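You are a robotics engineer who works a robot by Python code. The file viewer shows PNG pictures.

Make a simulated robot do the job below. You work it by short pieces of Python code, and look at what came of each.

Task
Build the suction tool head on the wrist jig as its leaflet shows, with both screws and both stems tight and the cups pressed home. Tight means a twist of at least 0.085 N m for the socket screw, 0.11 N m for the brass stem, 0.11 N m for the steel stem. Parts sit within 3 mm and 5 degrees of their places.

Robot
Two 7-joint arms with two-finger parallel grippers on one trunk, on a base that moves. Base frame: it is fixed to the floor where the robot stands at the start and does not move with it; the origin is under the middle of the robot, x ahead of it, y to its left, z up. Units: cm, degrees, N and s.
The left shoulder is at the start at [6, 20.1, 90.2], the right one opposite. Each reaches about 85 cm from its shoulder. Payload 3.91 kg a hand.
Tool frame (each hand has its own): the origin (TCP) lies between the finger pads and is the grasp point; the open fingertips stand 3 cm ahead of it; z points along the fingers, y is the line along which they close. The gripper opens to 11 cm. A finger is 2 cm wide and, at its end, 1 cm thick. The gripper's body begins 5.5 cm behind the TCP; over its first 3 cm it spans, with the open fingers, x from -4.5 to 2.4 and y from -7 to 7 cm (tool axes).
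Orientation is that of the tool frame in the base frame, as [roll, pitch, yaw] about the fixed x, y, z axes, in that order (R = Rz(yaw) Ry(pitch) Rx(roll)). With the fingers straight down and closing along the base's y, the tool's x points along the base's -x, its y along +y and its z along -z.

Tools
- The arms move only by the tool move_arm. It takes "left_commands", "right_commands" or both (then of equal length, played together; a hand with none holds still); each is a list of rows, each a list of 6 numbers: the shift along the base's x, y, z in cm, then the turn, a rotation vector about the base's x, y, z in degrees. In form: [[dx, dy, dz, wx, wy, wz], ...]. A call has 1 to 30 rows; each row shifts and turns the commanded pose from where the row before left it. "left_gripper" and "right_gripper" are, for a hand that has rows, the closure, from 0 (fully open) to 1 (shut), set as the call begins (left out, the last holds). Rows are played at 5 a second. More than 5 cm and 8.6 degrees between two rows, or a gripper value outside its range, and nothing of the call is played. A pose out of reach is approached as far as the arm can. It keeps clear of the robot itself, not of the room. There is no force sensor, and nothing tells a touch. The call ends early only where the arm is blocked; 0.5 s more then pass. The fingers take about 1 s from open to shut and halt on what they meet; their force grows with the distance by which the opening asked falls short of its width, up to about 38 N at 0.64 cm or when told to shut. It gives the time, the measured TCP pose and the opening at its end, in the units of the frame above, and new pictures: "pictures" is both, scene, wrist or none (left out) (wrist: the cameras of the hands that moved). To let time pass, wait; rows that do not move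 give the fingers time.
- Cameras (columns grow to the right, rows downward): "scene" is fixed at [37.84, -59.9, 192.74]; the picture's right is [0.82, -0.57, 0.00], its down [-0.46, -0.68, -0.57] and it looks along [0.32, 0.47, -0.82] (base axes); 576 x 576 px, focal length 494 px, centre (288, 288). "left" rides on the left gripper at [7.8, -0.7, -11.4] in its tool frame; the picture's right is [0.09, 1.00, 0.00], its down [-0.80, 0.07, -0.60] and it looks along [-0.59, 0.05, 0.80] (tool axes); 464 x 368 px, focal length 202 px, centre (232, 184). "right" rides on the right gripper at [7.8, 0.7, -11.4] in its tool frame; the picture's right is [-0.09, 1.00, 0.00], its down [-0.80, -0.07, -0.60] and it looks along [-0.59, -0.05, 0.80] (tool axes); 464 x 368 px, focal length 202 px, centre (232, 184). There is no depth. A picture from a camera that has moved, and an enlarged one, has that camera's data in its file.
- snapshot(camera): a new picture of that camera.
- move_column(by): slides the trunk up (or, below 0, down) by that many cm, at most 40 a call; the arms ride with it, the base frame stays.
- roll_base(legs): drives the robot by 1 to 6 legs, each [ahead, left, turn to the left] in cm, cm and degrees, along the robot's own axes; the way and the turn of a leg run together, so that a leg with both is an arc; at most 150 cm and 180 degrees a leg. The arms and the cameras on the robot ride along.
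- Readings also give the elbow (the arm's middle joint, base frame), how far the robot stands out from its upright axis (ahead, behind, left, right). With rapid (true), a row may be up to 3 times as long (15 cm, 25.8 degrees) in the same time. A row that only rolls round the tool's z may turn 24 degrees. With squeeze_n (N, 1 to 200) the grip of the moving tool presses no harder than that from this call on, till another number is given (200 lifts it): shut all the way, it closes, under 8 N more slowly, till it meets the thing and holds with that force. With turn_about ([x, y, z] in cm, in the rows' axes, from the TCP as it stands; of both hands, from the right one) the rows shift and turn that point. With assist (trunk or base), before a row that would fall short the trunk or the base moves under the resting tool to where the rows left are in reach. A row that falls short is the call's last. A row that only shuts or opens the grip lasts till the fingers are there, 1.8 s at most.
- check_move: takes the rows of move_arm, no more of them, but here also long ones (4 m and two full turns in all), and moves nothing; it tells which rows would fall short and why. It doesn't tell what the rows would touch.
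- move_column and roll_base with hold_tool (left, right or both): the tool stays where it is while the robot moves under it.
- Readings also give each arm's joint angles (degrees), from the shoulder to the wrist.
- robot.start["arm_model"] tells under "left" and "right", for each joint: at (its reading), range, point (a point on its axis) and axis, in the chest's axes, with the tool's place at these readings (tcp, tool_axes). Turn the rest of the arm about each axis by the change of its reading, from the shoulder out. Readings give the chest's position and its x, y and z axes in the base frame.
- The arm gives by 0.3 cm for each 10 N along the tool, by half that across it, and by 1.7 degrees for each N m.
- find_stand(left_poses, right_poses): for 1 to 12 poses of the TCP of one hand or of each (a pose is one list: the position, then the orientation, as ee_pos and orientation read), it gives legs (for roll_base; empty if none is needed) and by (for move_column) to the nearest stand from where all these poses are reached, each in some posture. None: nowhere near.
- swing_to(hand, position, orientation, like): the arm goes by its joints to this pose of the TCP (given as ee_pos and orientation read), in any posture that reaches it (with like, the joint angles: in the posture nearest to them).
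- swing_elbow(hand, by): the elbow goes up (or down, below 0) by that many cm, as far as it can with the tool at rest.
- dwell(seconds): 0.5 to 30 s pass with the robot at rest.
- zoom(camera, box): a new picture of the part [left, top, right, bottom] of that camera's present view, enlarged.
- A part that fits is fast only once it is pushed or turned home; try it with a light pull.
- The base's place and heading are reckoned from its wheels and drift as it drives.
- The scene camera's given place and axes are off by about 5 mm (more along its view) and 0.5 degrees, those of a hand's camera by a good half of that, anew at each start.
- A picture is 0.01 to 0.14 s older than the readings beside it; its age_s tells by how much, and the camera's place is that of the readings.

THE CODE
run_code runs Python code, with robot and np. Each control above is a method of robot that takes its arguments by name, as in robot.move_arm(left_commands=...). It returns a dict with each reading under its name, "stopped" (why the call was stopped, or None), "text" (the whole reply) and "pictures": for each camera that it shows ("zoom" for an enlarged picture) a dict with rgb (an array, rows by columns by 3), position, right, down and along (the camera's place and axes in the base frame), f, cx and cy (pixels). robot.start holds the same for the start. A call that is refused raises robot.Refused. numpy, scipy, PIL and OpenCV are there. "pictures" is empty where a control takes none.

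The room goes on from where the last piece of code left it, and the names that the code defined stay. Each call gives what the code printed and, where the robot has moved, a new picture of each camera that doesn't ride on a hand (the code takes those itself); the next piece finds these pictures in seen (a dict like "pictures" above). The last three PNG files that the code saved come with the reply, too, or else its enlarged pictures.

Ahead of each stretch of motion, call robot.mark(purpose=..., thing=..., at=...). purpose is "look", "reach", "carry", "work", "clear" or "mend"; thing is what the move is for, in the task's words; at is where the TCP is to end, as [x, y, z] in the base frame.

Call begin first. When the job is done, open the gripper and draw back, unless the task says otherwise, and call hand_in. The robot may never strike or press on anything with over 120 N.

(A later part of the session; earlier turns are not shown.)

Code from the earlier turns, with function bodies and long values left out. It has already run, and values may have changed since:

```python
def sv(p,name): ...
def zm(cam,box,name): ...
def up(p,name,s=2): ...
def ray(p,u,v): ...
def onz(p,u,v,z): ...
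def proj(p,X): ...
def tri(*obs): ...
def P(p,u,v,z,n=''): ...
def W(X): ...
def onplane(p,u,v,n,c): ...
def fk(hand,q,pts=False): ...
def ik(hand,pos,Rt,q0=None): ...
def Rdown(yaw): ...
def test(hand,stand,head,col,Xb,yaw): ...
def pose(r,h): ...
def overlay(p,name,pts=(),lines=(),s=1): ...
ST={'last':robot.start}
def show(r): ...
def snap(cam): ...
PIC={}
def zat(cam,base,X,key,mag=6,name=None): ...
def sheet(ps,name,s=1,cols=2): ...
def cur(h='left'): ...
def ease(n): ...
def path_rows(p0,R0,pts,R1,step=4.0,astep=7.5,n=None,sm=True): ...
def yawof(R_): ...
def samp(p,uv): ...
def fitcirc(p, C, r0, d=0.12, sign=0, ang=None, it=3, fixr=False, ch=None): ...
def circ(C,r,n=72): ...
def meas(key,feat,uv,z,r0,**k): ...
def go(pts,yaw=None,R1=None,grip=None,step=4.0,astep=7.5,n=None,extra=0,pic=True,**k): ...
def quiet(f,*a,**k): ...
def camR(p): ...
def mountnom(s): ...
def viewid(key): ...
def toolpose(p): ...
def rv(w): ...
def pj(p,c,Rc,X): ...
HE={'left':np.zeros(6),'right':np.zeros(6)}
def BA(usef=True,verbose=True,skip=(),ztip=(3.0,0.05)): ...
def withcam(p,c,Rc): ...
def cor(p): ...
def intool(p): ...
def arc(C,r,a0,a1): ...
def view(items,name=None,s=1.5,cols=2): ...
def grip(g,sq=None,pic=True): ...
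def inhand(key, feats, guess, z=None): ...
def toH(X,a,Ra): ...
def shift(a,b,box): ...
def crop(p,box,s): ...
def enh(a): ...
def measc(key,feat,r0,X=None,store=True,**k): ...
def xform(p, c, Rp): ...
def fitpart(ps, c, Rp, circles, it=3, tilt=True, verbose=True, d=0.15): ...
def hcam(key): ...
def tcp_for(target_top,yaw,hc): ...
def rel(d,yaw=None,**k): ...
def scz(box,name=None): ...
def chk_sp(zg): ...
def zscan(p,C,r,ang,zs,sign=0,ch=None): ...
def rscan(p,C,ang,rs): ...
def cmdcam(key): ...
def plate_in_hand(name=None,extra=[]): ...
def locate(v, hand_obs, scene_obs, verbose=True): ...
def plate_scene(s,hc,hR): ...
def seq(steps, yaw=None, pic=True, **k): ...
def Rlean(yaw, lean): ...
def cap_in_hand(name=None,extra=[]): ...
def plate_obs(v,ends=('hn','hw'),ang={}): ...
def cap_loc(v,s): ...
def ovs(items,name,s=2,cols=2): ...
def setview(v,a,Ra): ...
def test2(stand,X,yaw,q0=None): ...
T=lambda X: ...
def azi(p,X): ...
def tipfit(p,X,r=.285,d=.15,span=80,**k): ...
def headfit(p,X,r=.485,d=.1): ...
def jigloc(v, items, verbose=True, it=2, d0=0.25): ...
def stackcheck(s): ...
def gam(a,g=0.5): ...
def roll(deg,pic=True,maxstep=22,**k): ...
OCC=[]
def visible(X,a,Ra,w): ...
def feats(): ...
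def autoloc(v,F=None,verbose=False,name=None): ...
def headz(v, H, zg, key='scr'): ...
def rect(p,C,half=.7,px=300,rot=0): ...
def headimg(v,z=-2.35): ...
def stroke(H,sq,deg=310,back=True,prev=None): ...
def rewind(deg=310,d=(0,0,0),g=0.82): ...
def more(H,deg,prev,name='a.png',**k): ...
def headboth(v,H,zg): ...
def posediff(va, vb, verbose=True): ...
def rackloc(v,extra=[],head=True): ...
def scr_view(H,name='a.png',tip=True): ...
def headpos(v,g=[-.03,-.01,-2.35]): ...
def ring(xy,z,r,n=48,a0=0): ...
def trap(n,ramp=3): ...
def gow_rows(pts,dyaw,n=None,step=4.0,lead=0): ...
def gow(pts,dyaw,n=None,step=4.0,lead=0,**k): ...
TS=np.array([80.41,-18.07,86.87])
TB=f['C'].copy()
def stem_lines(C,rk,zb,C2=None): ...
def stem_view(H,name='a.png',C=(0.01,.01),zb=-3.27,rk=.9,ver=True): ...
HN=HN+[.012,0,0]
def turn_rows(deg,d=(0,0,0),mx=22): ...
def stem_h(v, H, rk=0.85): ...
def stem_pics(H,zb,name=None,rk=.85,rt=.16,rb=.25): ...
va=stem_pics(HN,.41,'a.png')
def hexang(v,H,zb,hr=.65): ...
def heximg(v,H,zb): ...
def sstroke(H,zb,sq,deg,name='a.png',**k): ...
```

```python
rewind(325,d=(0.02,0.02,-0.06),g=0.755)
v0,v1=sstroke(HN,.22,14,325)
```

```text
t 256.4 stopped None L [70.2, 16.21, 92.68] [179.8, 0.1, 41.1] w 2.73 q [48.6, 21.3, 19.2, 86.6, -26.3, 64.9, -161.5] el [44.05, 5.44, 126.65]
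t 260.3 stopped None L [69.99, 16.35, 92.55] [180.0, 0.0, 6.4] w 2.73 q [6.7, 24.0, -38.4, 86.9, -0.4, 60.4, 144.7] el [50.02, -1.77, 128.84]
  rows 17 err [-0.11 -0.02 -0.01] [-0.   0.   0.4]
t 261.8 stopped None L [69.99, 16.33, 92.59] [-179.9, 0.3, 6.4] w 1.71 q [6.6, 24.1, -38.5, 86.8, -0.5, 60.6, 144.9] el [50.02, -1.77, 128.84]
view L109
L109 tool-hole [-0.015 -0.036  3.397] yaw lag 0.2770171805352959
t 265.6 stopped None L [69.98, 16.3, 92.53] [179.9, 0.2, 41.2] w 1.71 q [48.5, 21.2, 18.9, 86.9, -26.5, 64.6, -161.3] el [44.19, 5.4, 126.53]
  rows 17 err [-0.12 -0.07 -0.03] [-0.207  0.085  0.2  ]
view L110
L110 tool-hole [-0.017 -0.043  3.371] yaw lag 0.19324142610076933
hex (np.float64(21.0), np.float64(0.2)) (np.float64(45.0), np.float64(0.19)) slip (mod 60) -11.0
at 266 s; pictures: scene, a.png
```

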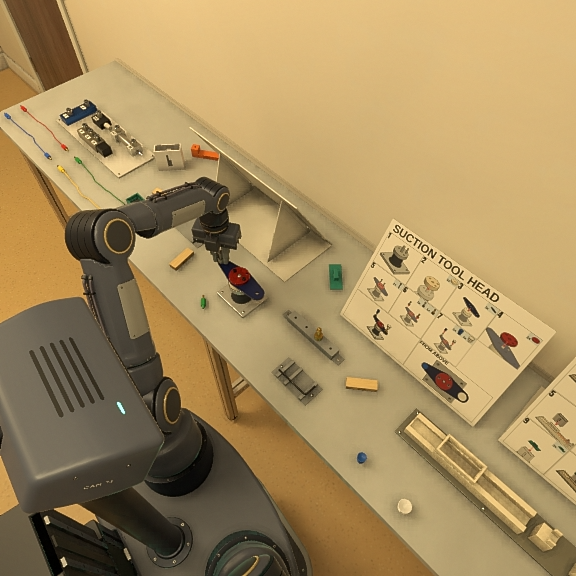

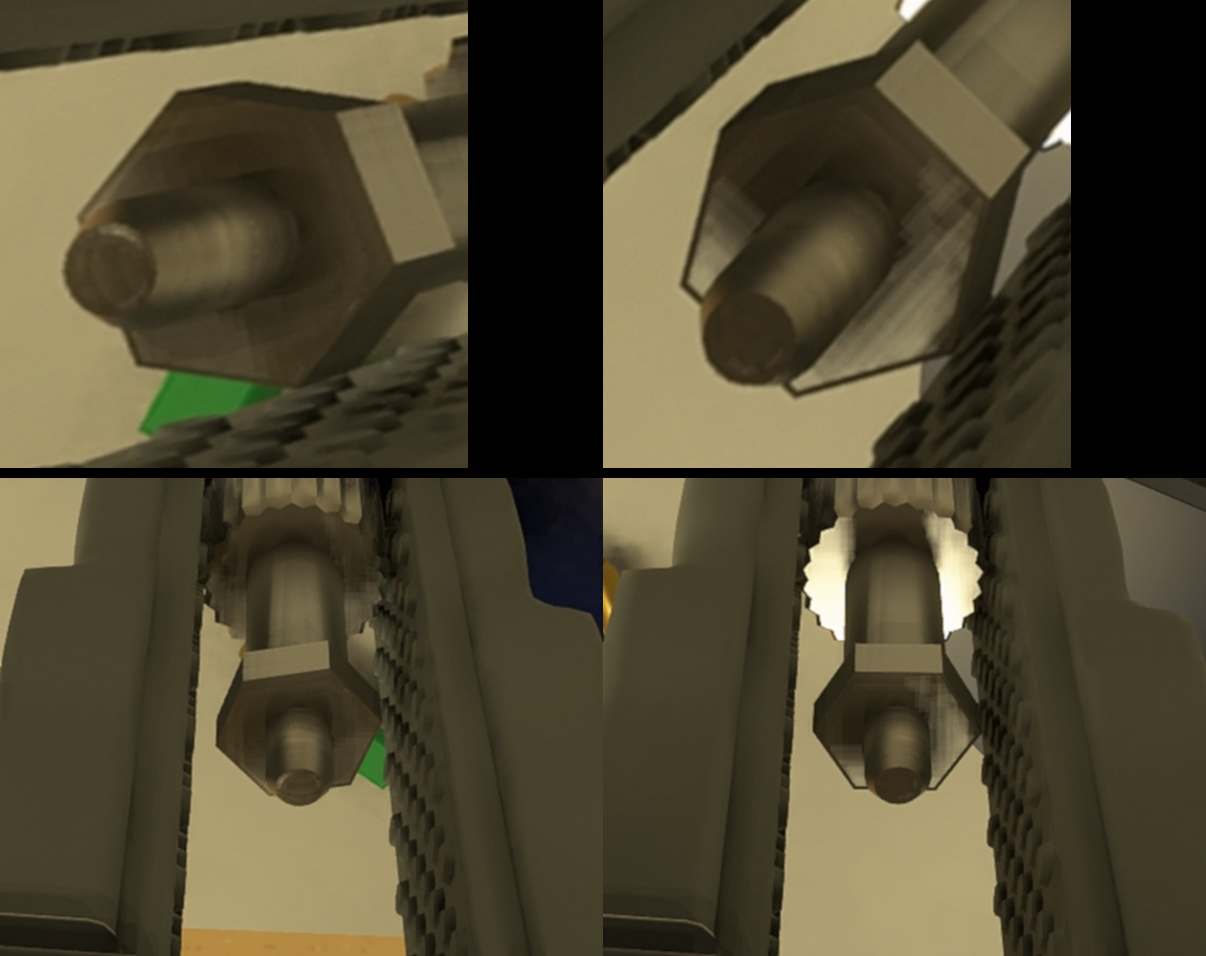

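```python
rewind(325,d=(0.0,0.0,-0.03),g=0.755)
vb=stem_pics(HN,.13)
ims=[]
for vv in ['L104','L107','L109',vb]:
    ims.append(rect(cor(vv+'ts'),HN+[0,0,4.6],.6,360,6))
for vv in ['L104','L107','L109',vb]:
    ims.append(gam(rect(cor(vv+'kn'),HN+[.6,0,0],1.0,360,6),2) if False else (255*(rect(cor(vv+'kn'),HN+[.6,0,0],1.0,360,6)/255.)**.55).astype(np.uint8))
sheet(ims,'a.png',1.25,4)
for vv in ['L104','L107','L109',vb]:
    p=cor(vv+'ts');C=HN+[0,0,4.7]
    f=fitcirc(p,C,.23,d=.15,sign=1,ang=azi(p,C)+180+np.arange(-50,51,4),fixr=True);print(vv,f['C']-C,f['n'],f['sd'])
```

```text
t 266.5 stopped None L [70.17, 16.2, 92.66] [-180.0, 0.2, 41.1] w 2.69 q [48.3, 21.3, 18.9, 86.8, -26.6, 64.8, -161.2] el [44.17, 5.6, 126.82]
t 270.3 stopped None L [69.99, 16.1, 92.54] [179.9, 0.0, 6.6] w 2.69 q [6.6, 24.1, -38.4, 87.2, -0.4, 60.1, 145.0] el [49.76, -1.7, 128.53]
  rows 17 err [-0.11 -0.27  0.01] [-0.099 -0.011  0.6  ]
view L111
L111 tool-hole [ 0.013 -0.16   3.283] yaw lag 0.4171313877430691
L104 [-0.144 -0.041  0.   ] 26 0.0068972780669523765
L107 [-0.068 -0.047  0.   ] 26 0.0071049789818489395
L109 [ 0.005 -0.027  0.   ] 26 0.005523543927387077
L111 [0.051 0.001 0.   ] 26 0.007101862376488065
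at 270 s; pictures: scene, a.png
```

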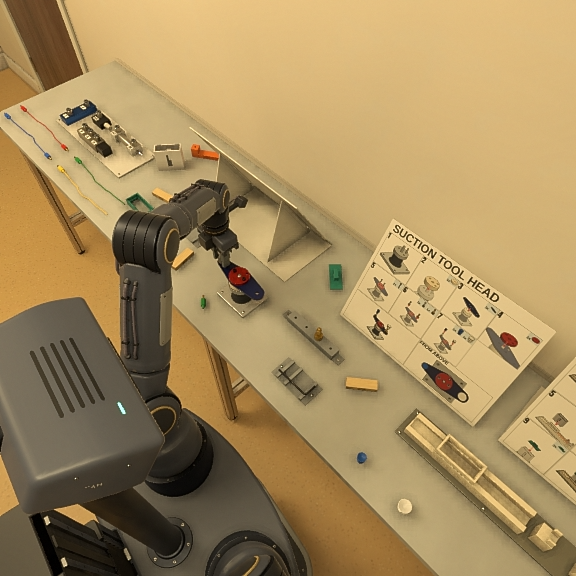

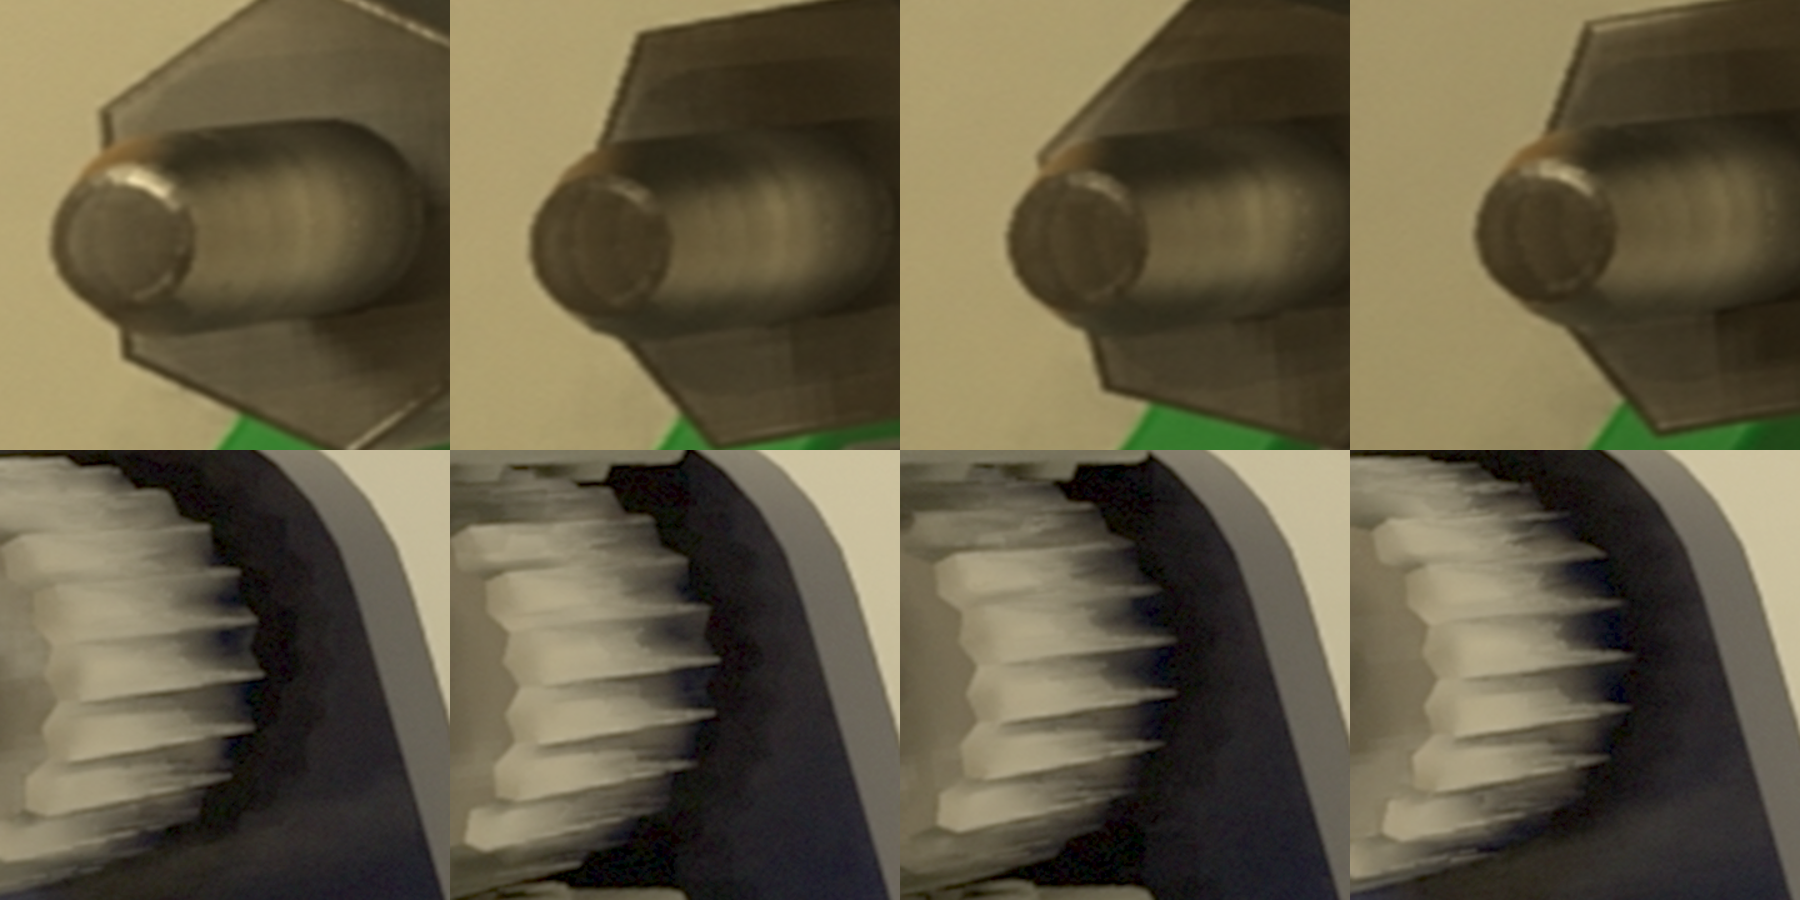

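```python
def heximg(v,H,zb):
    p=cor(v+'ts');C=H+[0,0,zb+3.85];t,Rm=HE['mount'];Ra=camR(p)@Rm.T
    return (255*(rect(p,C,.9,400,yawof(Ra)+90)/255.)**.7).astype(np.uint8)
def smore(H,deg,prev,zb,name='a.png',d=None):
    if d is None: roll(-deg)
    else: seq(turn_rows(-deg,d))
    v1=stem_pics(H,zb)
    sheet([heximg(x,H,zb) for x in prev+[v1]],name,1.1,4);return v1
r=robot.move_arm(left_commands=[[0,0.08,0,0,0,0]],left_gripper=1.0,squeeze_n=22);ST['cmd']=(ST['cmd'][0]+[0,.08,0],ST['cmd'][1]);show(r)
grip(1.0,22)
w0=stem_pics(HN,.1)
w1=smore(HN,105,[w0],.1)
```

```text
t 271.6 stopped None L [70.12, 16.28, 92.63] [179.9, 0.2, 6.2] w 1.67 q [7.0, 24.2, -38.3, 86.9, -0.3, 60.5, 144.3] el [49.93, -1.73, 128.64]
t 271.9 stopped None L [70.12, 16.28, 92.63] [179.9, 0.2, 6.2] w 1.67 q [7.0, 24.2, -38.3, 86.8, -0.2, 60.5, 144.3] el [49.93, -1.73, 128.64]
view L112
L112 tool-hole [-0.009  0.008  3.313] yaw lag 0.05274711916953834
t 273.7 stopped None L [69.96, 16.24, 92.51] [-179.9, 0.0, -98.5] w 1.68 q [20.8, 21.2, -18.5, 87.2, -10.6, 60.5, 47.3] el [47.47, 0.56, 127.81]
  rows 7 err [-0.14 -0.21 -0.02] [-0.015 -0.099  0.5  ]
view L113
L113 tool-hole [ 0.022 -0.01   3.227] yaw lag 0.3575153665224775
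at 274 s; pictures: scene, a.png
```

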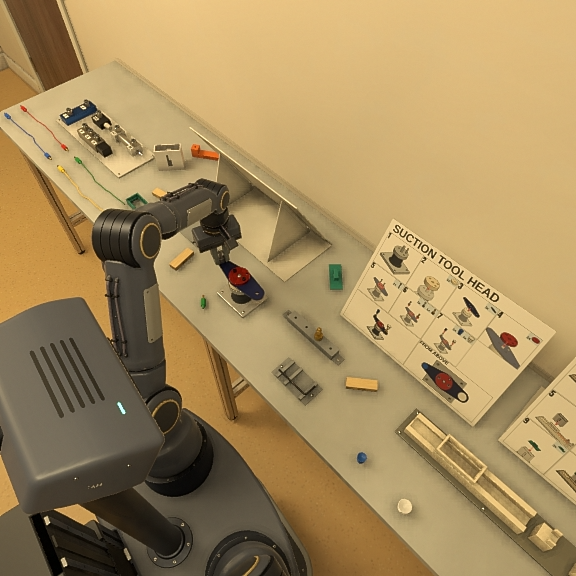

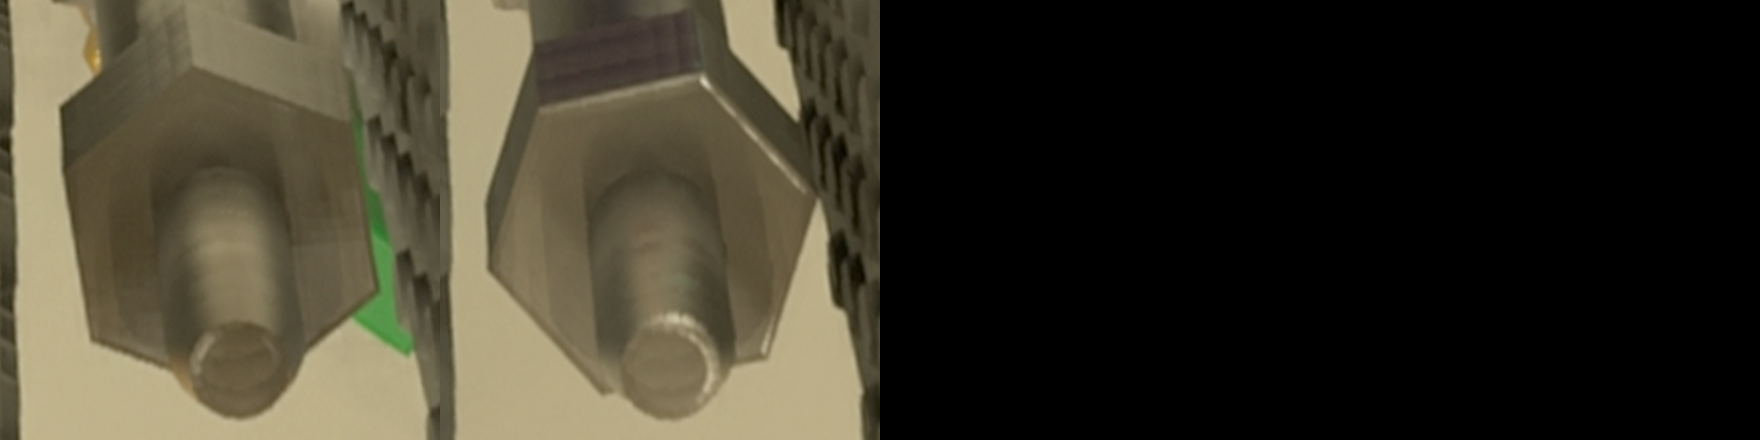

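```python
w2=smore(HN,40,[w0,w1],.1)
for vv in (w0,w1,w2):print(hexang(vv,HN,.12))
ims=[(255*(rect(cor(vv+'kn'),HN+[0,0,0],1.6,440,0)/255.)**.55).astype(np.uint8) for vv in (vb,w0,w1,w2)]
sheet(ims,'b.png',1,4)
```

```text
t 274.4 stopped None L [70.17, 16.42, 92.39] [-180.0, 0.0, -138.5] w 1.68 q [25.9, 20.9, -11.7, 86.8, -13.6, 61.3, 9.5] el [46.76, 1.75, 127.85]
  rows 2 err [ 0.07 -0.03 -0.14] [-0.  -0.   0.5]
view L114
L114 tool-hole [0.102 0.074 3.243] yaw lag 0.3930596598126499
(np.float64(45.0), np.float64(0.18))
(np.float64(31.0), np.float64(0.24))
(np.float64(32.0), np.float64(0.2))
at 274 s; pictures: scene, a.png, b.png
```

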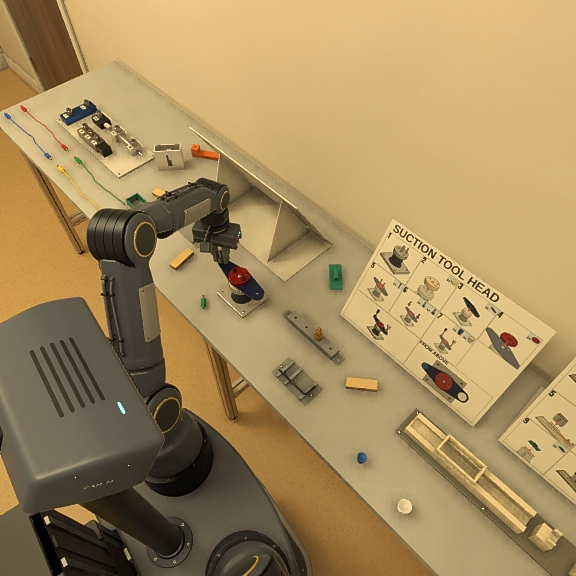

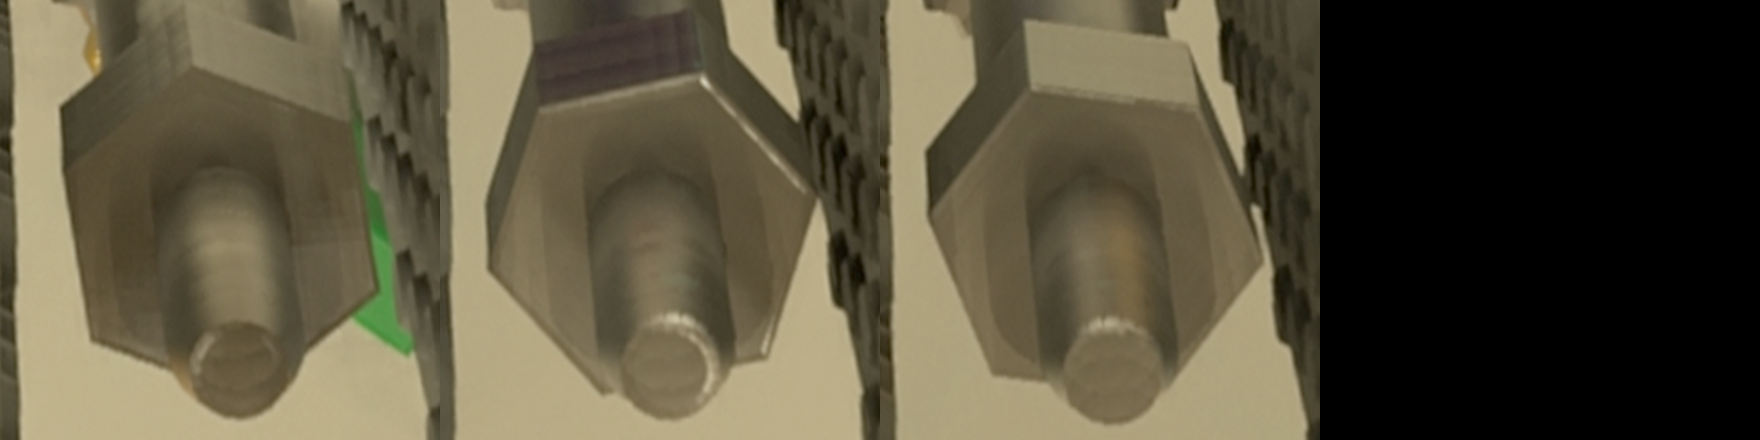

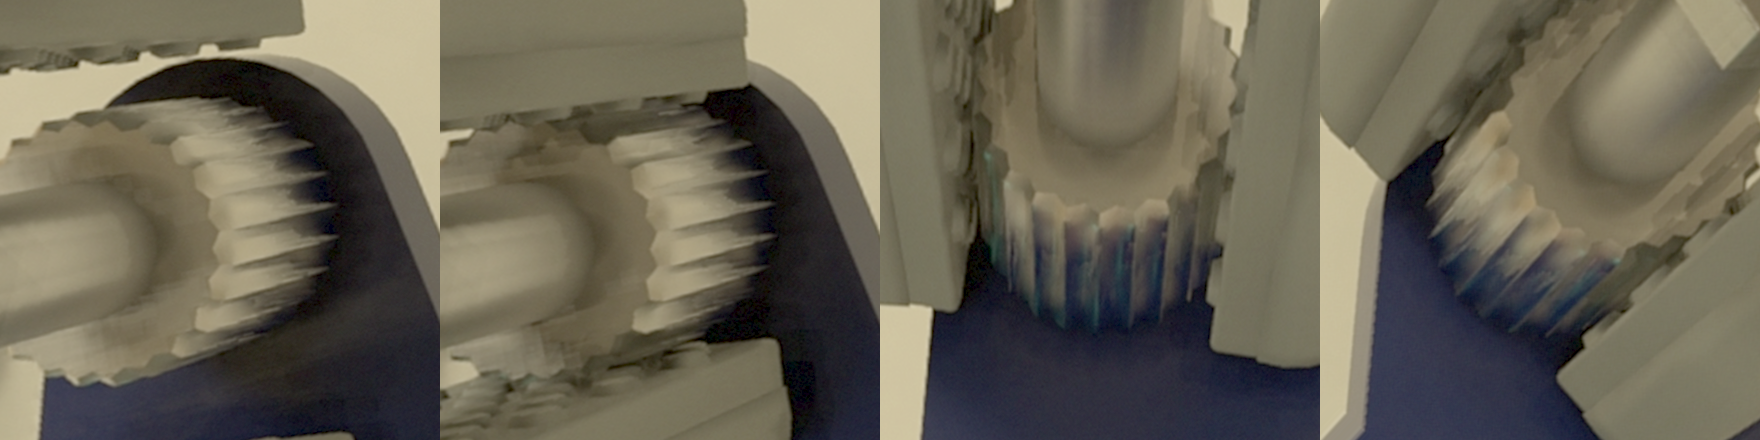

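```python
obs=[];its=[]
for vv in ['L110',vb,w0,w1,w2]:
    p=cor(vv+'ts');C=HN+[0,0,4.63]
    f=fitcirc(p,C,.165,d=.07,sign=0,fixr=False);obs.append((p,*f['uv']));print(vv,f['C']-C,f['r'],f['n'],f['sd']);its.append((p,list(f['E']),[]))
X,res=tri(*obs);print('tip',X-HN,res)
obs=[]
for vv in ['L110',vb,w0,w1,w2]:
    p=cor(vv+'ts');C=HN+[0,0,4.5]
    f=fitcirc(p,C,.25,d=.15,sign=1,ang=azi(p,C)+180+np.arange(-50,51,4),fixr=True);obs.append((p,*f['uv']))
X,res=tri(*obs);print('far rim of tip',X-HN,res)
# the same for the rack views
obs=[]
for k in ['L72steel','L74steel','L93ts','L94ts','L95ts']:
    p=cor(k);f=fitcirc(p,TS,.165,d=.12,sign=0);obs.append((p,*f['uv']));print(k,f['C'],f['r'],f['n']);its.append((p,list(f['E']),[]))
print(tri(*obs))
ovs(its,'a.png',1,4)
```

```text
L110 [-0.035 -0.066  0.   ] 0.18722278979513698 52 0.0030938228001018216
L111 [-0.015 -0.024  0.   ] 0.1531494119273866 48 0.005756878359718944
L112 [-0.034 -0.013  0.   ] 0.15082504823368503 49 0.007781092419810291
L113 [0.03  0.016 0.   ] 0.16873771700635393 50 0.008394216101603917
L114 [0.077 0.048 0.   ] 0.20117509347031431 64 0.005192866515878056
tip [ 0.026 -0.012  4.702] [0.02088960644509566, 0.011920241290493771, 0.012504516662720198, 0.02355237935491321, 0.01646347786431804]
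far rim of tip [ 0.026 -0.003  4.654] [0.004167811156979231, 0.00601666611584972, 0.016452697178678848, 0.006956714797469366, 0.008723441942016482]
L72steel [ 80.414 -18.08   86.87 ] 0.15225536931537373 59
L74steel [ 80.407 -18.057  86.87 ] 0.15284969491273082 58
L93ts [ 80.477 -17.96   86.87 ] 0.18528937262163758 37
L94ts [ 80.469 -18.092  86.87 ] 0.19141361732101767 45
L95ts [ 80.507 -18.06   86.87 ] 0.19268102933183692 54
(array([ 80.453, -18.066,  86.918]), [0.03746468115685338, 0.04454937298442591, 0.07305719751278435, 0.051639950278177124, 0.05479280579658974])
at 274 s; pictures: a.png
```

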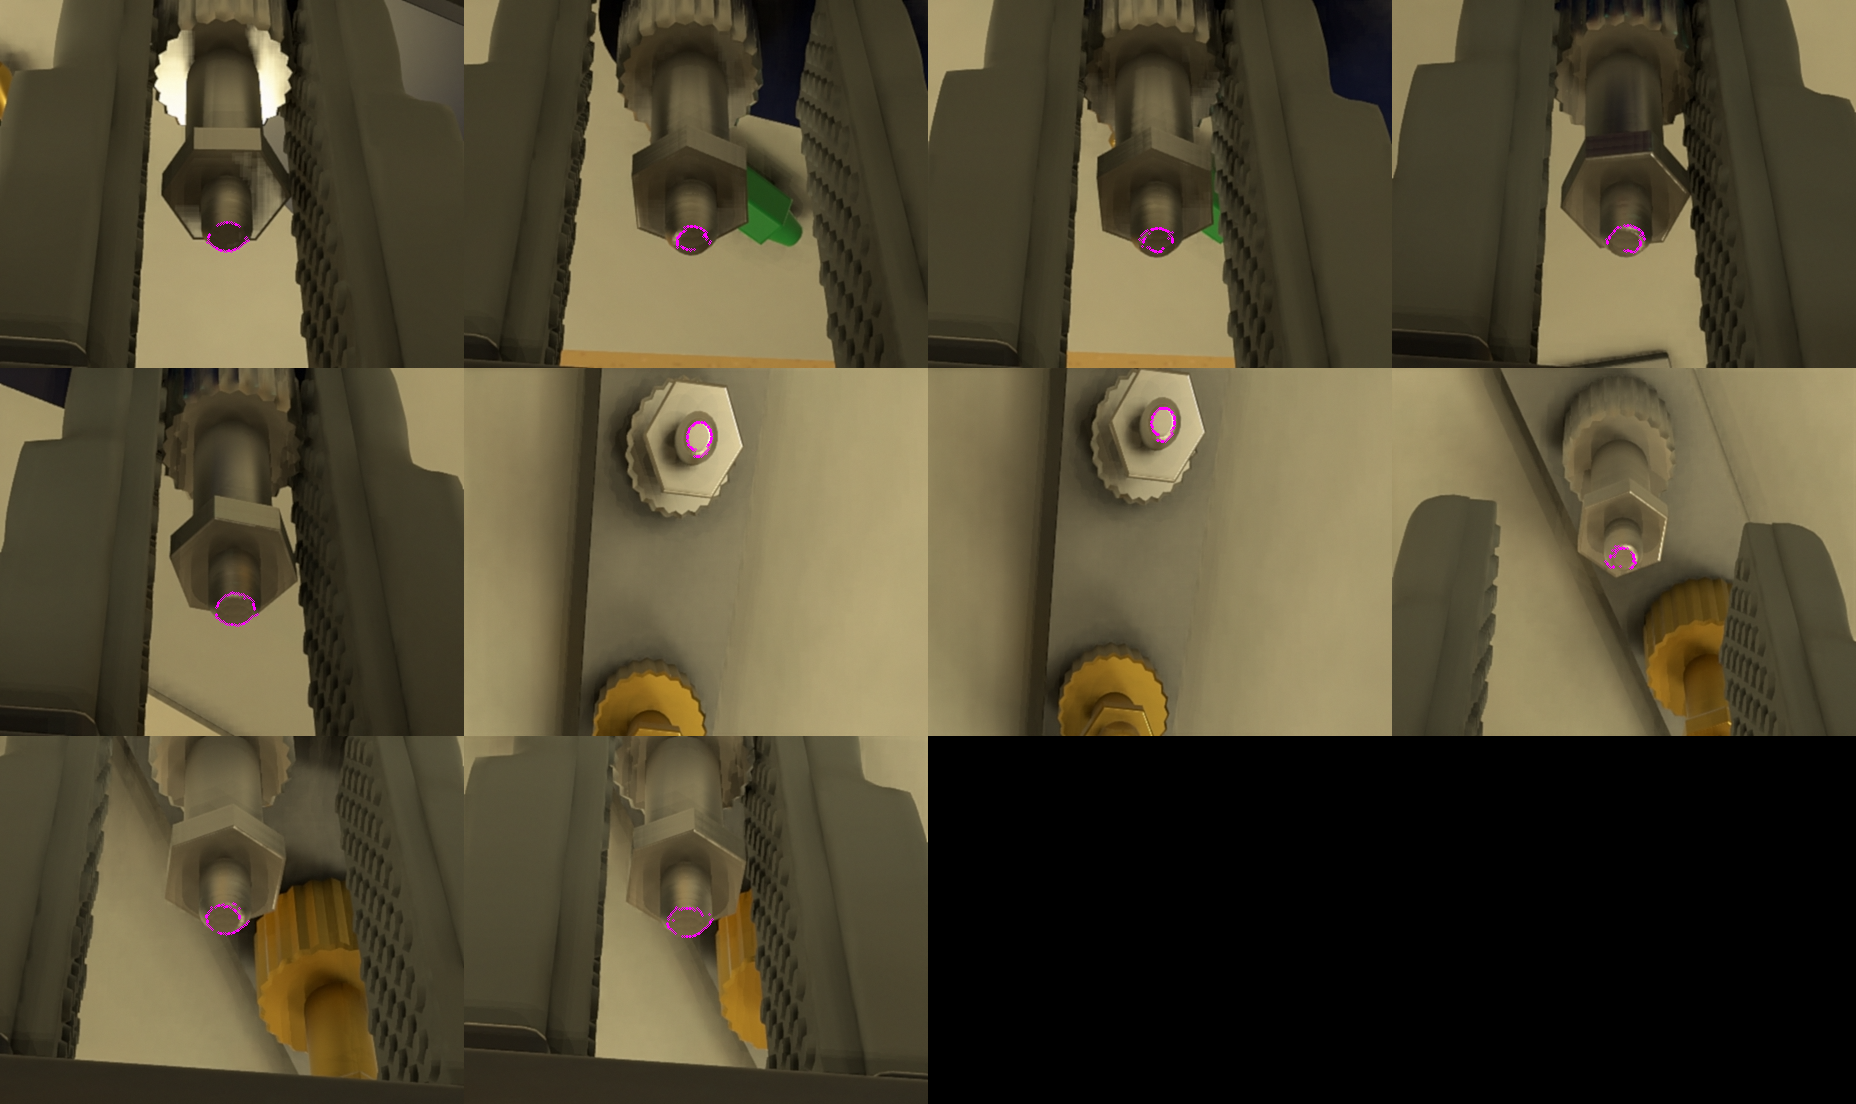

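```python
TN=HN+[0.026,-0.008,4.69];OCC.append((HN.copy(),0.95,89.25,94.0))
robot.mark(purpose='clear',thing='steel stem',at=[70.1,16.3,98.0])
grip(0.69,pic=False)
robot.mark(purpose='reach',thing='brass stem',at=[79.78,-13.85,85.6])
p0=ST['cmd'][0]
pts=[p0+[0,0,7.6],[78.5,-11,99.5],[79.76,-13.80,91.0]]
rows=gow_rows(pts,74,step=3.6);A=np.array(rows);print(len(rows));print(np.c_[p0+np.cumsum(A[:,:3],0),A[:,5]].round(1))
```

```text
t 275.2 stopped None L [70.22, 16.32, 92.57] [179.9, 0.1, -138.6] w 3.38 q [25.7, 20.9, -11.7, 86.8, -13.6, 61.3, 9.6] el [46.76, 1.75, 127.85]
14
[[ 70.1  16.5  93.4   1.5]
 [ 70.1  16.4  95.9   3.7]
 [ 70.7  14.5  98.5   5.8]
 [ 71.6  11.4  99.4   6.5]
 [ 72.6   8.2  99.8   6.5]
 [ 73.6   4.9  99.8   6.5]
 [ 74.6   1.6  99.8   6.5]
 [ 75.6  -1.6  99.6   6.5]
 [ 76.6  -4.9  99.2   6.5]
 [ 77.6  -8.   98.5   6.5]
 [ 78.6 -10.9  97.    6.5]
 [ 79.3 -12.7  94.2   5.8]
 [ 79.6 -13.5  91.8   3.7]
 [ 79.8 -13.8  91.    1.5]]
at 275 s; pictures: scene
```

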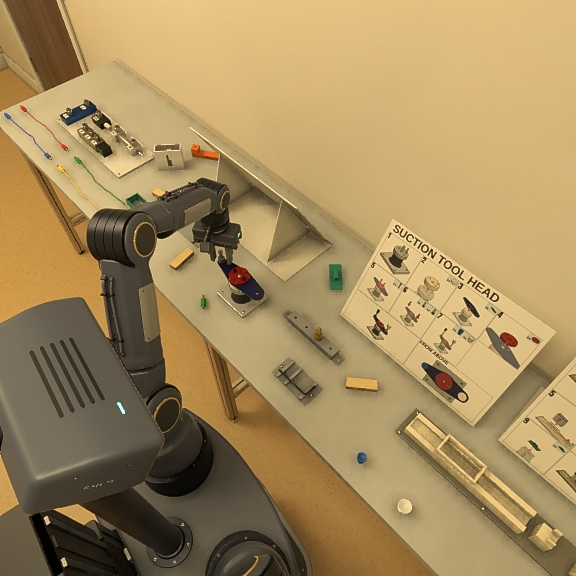

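```python
pts=[p0+[0,0,4.5],p0+[0,0,8.0],[78.5,-11,99.5],[79.76,-13.80,91.0]]
rows=gow_rows(pts,74,step=3.2);A=np.array(rows);print(np.c_[p0+np.cumsum(A[:,:3],0),A[:,5]].round(1)[:6])
r=gow(pts,74,step=3.2)
v=view([('tb',TB,6),('kn',[*TB[:2],83.3],6),('h3',[80.44,-18.1,82.36],6)])
fb=fitcirc(cor(v+'tb'),TB,.28,d=.12,sign=0);print(fb['C'],fb['r'],fb['n'])
a,Ra=toolpose(PIC[v+'full']);g=toH(fb['C'],a,Ra);fh=fitcirc(hcam(v+'tb'),g,.28,d=.12,sign=0);print('in hand',fh['C'],fh['r'])
ovs([(cor(v+'tb'),list(fb['E']),[ring(fb['C'],83.86,1.1),ring(fb['C'],82.36,1.1)]),(cor(v+'kn'),[],[ring(fb['C'],83.86,1.1),ring(fb['C'],82.36,1.1)])],'a.png',2,2)
s=scz([200,235,264,299],'t.png')
```

```text
[[ 70.1  16.5  93.3   1.3]
 [ 70.1  16.5  95.6   3.1]
 [ 70.1  16.5  98.6   5. ]
 [ 70.8  14.1  99.9   5.5]
 [ 71.7  11.2 100.1   5.5]
 [ 72.6   8.2 100.1   5.5]]
t 279.5 stopped None L [79.64, -13.86, 91.21] [179.9, 0.2, -64.8] w 3.38 q [-13.6, 32.6, -11.0, 92.6, -16.8, 58.1, 127.6] el [53.91, -7.98, 128.37]
  rows 16 err [-0.12 -0.06  0.21] [0.139 0.175 0.2  ]
view L115
[ 79.777 -13.912  86.878] 0.26827202930431276 64
in hand [-0.024 -0.063 -4.274] 0.2689899789021471
at 280 s; pictures: scene, a.png, t.png
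```

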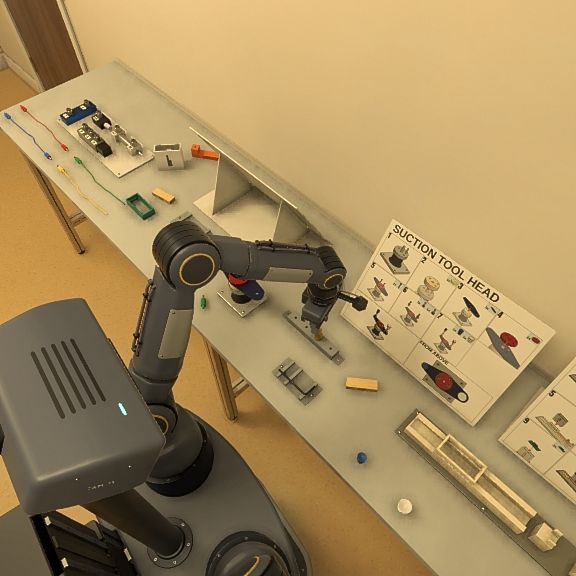

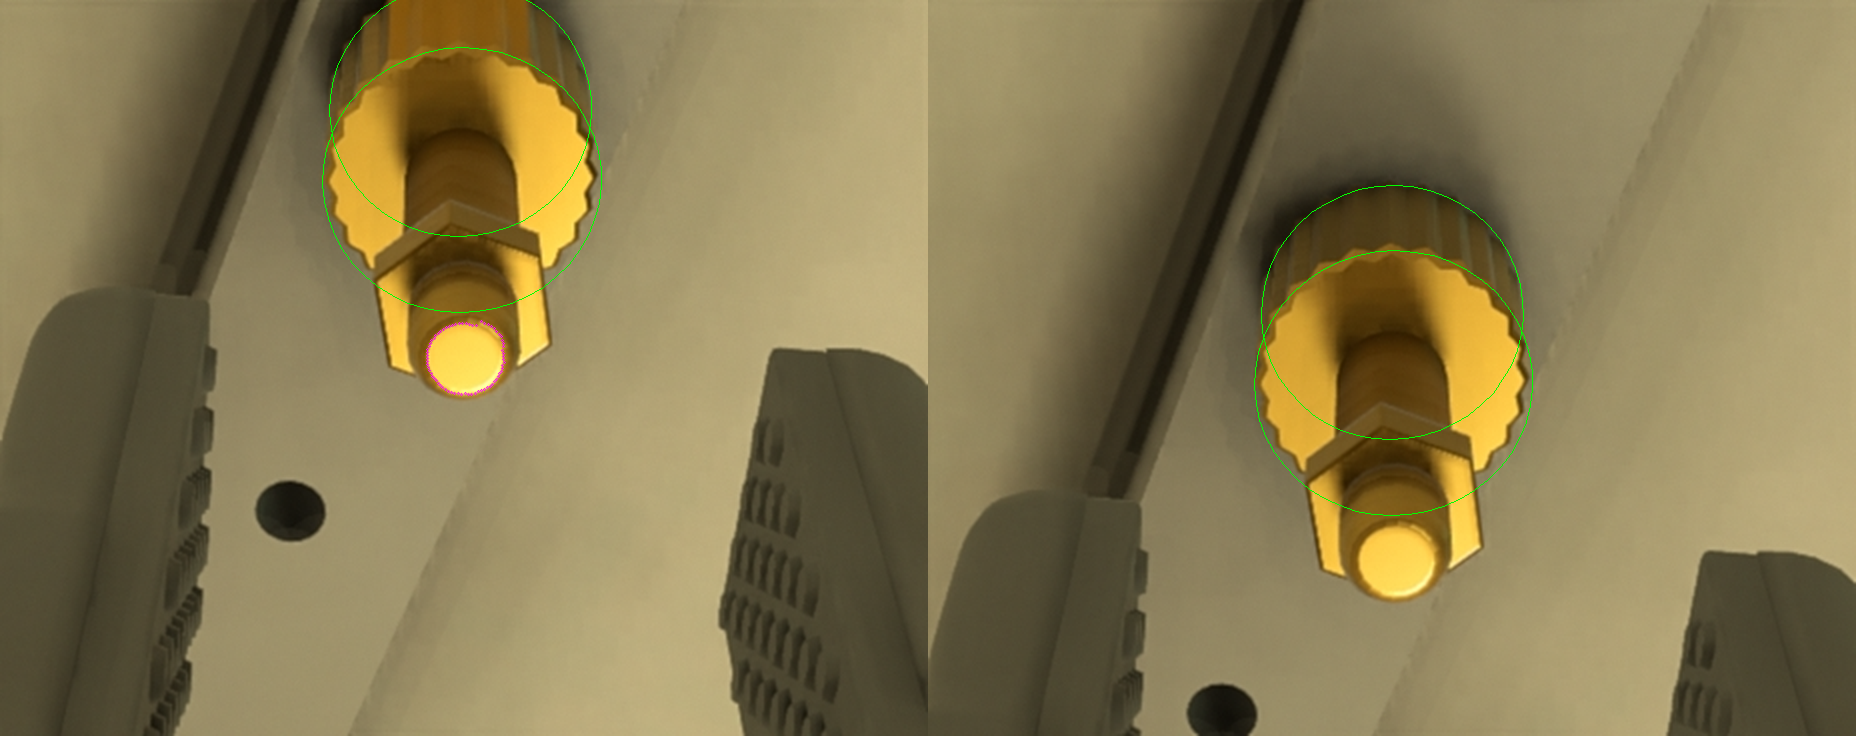

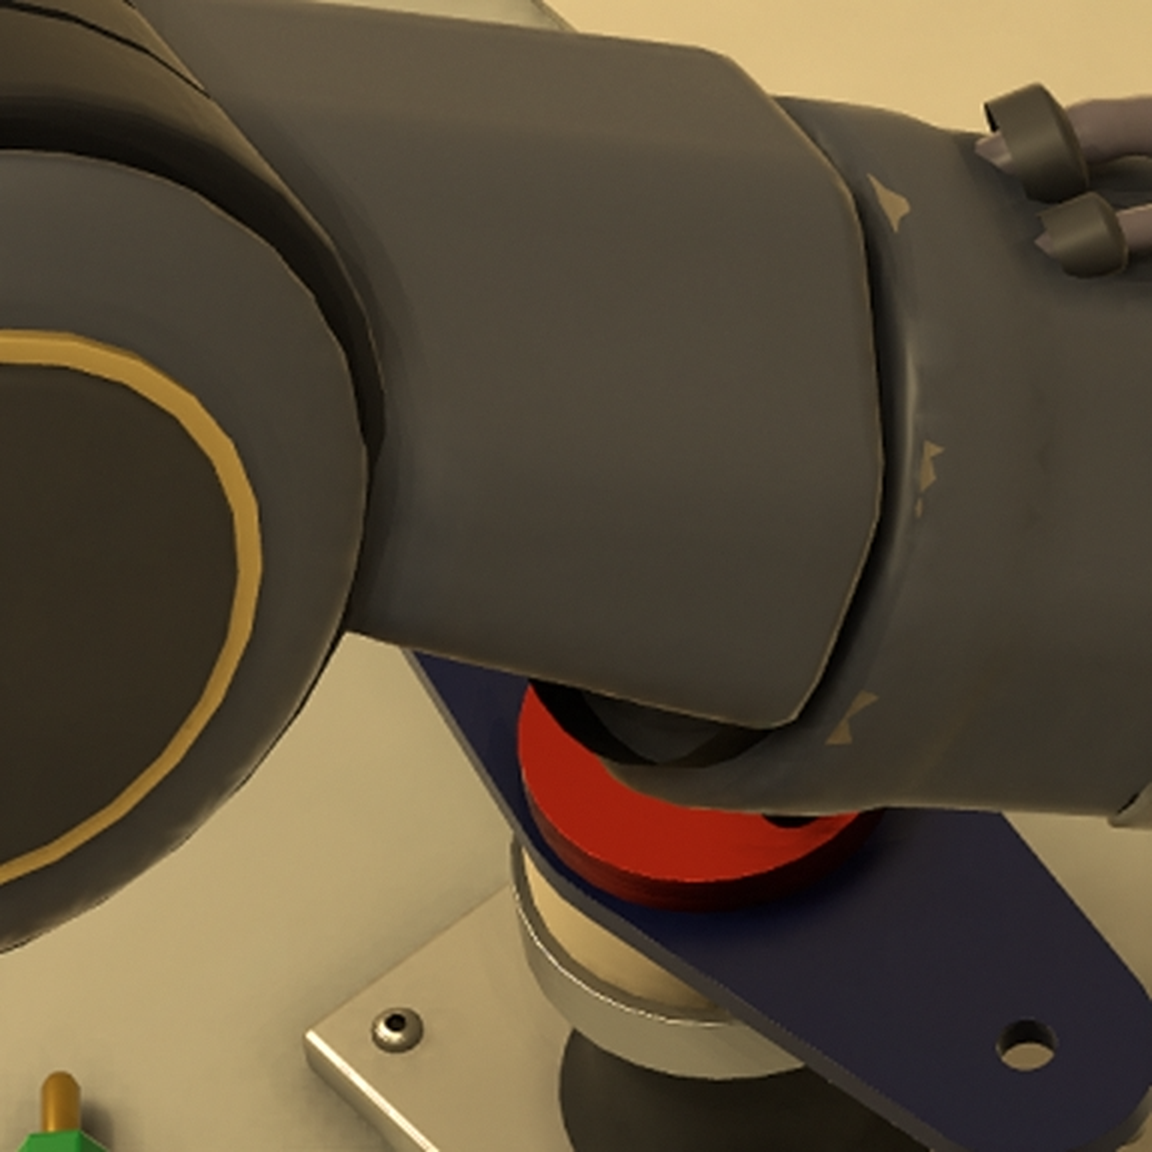

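```python
VB0=v
r=go([79.77,-13.86,85.62],step=1.8)
v=view([('tb',TB,6),('kn',[*TB[:2],83.5],6)])
a,Ra=toolpose(PIC[v+'full']);g=toH(TB,a,Ra);print(g);fh=fitcirc(hcam(v+'tb'),g,.28,d=.16,sign=0);print('in hand',fh['C'],fh['r'],fh['n'])
L=[ring(fh['C'],g[2]-3.01,1.1),ring(fh['C'],g[2]-4.51,1.1)]
ovs([(hcam(v+'tb'),list(fh['E']),L),(hcam(v+'kn'),[],L)],'a.png',2,2)
```

```text
t 281.0 stopped None L [79.75, -13.9, 85.61] [179.9, 0.2, -64.8] w 3.38 q [-12.0, 38.1, -11.9, 95.4, -17.0, 49.4, 128.0] el [56.85, -8.49, 126.74]
  rows 5 err [-0.02 -0.04 -0.01] [0.139 0.175 0.2  ]
view L116
[ 0.127 -0.152  1.282]
in hand [ 0.107 -0.143  1.282] 0.2650501637935097 72
at 281 s; pictures: scene, a.png
```

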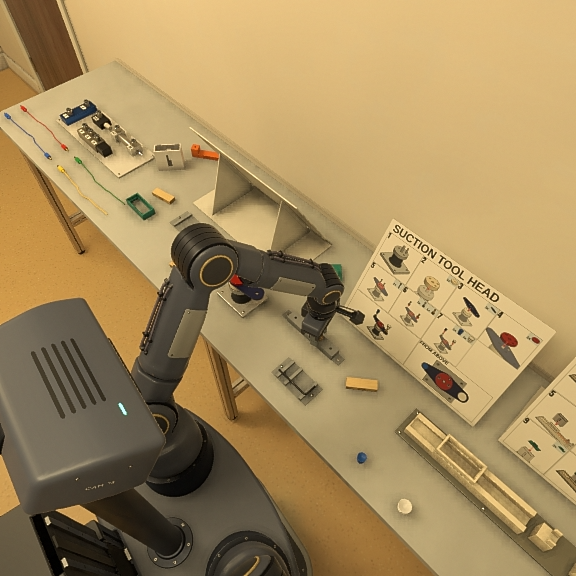

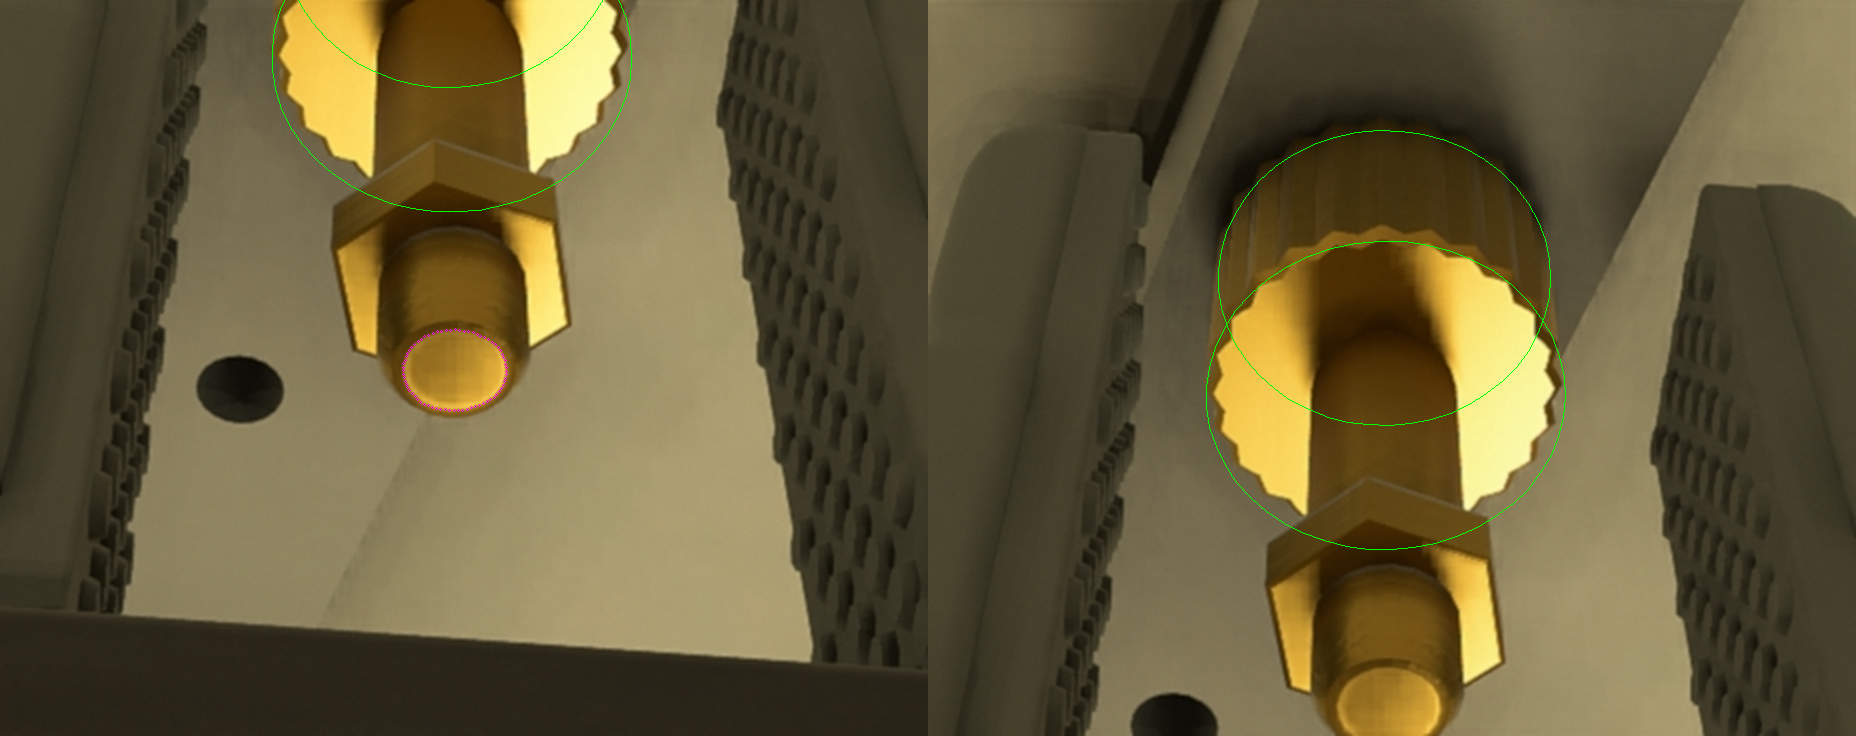

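```python
r=rel([0.085,0.085,0],n=1,pic=False)
r=grip(1.0,12)
VB1=v=view([('tb',TB,6),('kn',[*TB[:2],83.5],6)])
a,Ra=toolpose(PIC[v+'full']);g=toH(TB+[0,0,.1],a,Ra);print(g);fh=fitcirc(hcam(v+'tb'),g,.27,d=.16,sign=0);print('in hand',fh['C'],fh['r'],fh['n'])
print('width',ST['last']['left_width'])
if 1.95<ST['last']['left_width']<2.3:
    robot.mark(purpose='carry',thing='brass stem',at=[72.25,2.39,93.0])
    r=rel([0,0,2.6],step=1.0)
    VB2=v=view([('ts',ST['cmd'][0]+[0,0,1.2],6),('kn',ST['cmd'][0]+[0,0,-3],6)])
    fh2=fitcirc(hcam(v+'ts'),fh['C'],.27,d=.1,sign=0);print('in hand',fh2['C'],fh2['r'],fh2['n'])
    L=[ring(fh2['C'],g[2]-3.11,1.1),ring(fh2['C'],g[2]-4.61,1.1)]
    ovs([(hcam(v+'ts'),list(fh2['E']),L),(hcam(v+'kn'),[],L)],'a.png',2,2)
```

```text
t 281.4 stopped None L [79.73, -13.91, 85.72] [179.9, 0.2, -64.8] w 3.38 q [-11.9, 38.2, -11.9, 95.1, -16.9, 49.6, 127.8] el [56.75, -8.49, 126.45]
  rows 1 err [-0.125 -0.135  0.1  ] [0.139 0.175 0.2  ]
t 283.0 stopped None L [79.74, -13.94, 85.67] [179.9, 0.1, -64.8] w 2.09 q [-11.9, 38.2, -11.9, 95.1, -16.8, 49.5, 127.8] el [56.75, -8.49, 126.45]
view L117
[ 0.204 -0.063  1.349]
in hand [0.141 0.001 1.349] 0.2635262050204456 72
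width 2.09
t 284.2 stopped None L [79.71, -13.93, 88.24] [179.9, 0.1, -64.8] w 2.09 q [-11.9, 35.4, -10.3, 94.1, -17.6, 53.5, 128.4] el [55.17, -7.93, 127.45]
  rows 4 err [-0.145 -0.155  0.02 ] [0.048 0.133 0.2  ]
view L118
in hand [0.141 0.002 1.349] 0.2642682766395123 72
at 284 s; pictures: scene, a.png
```

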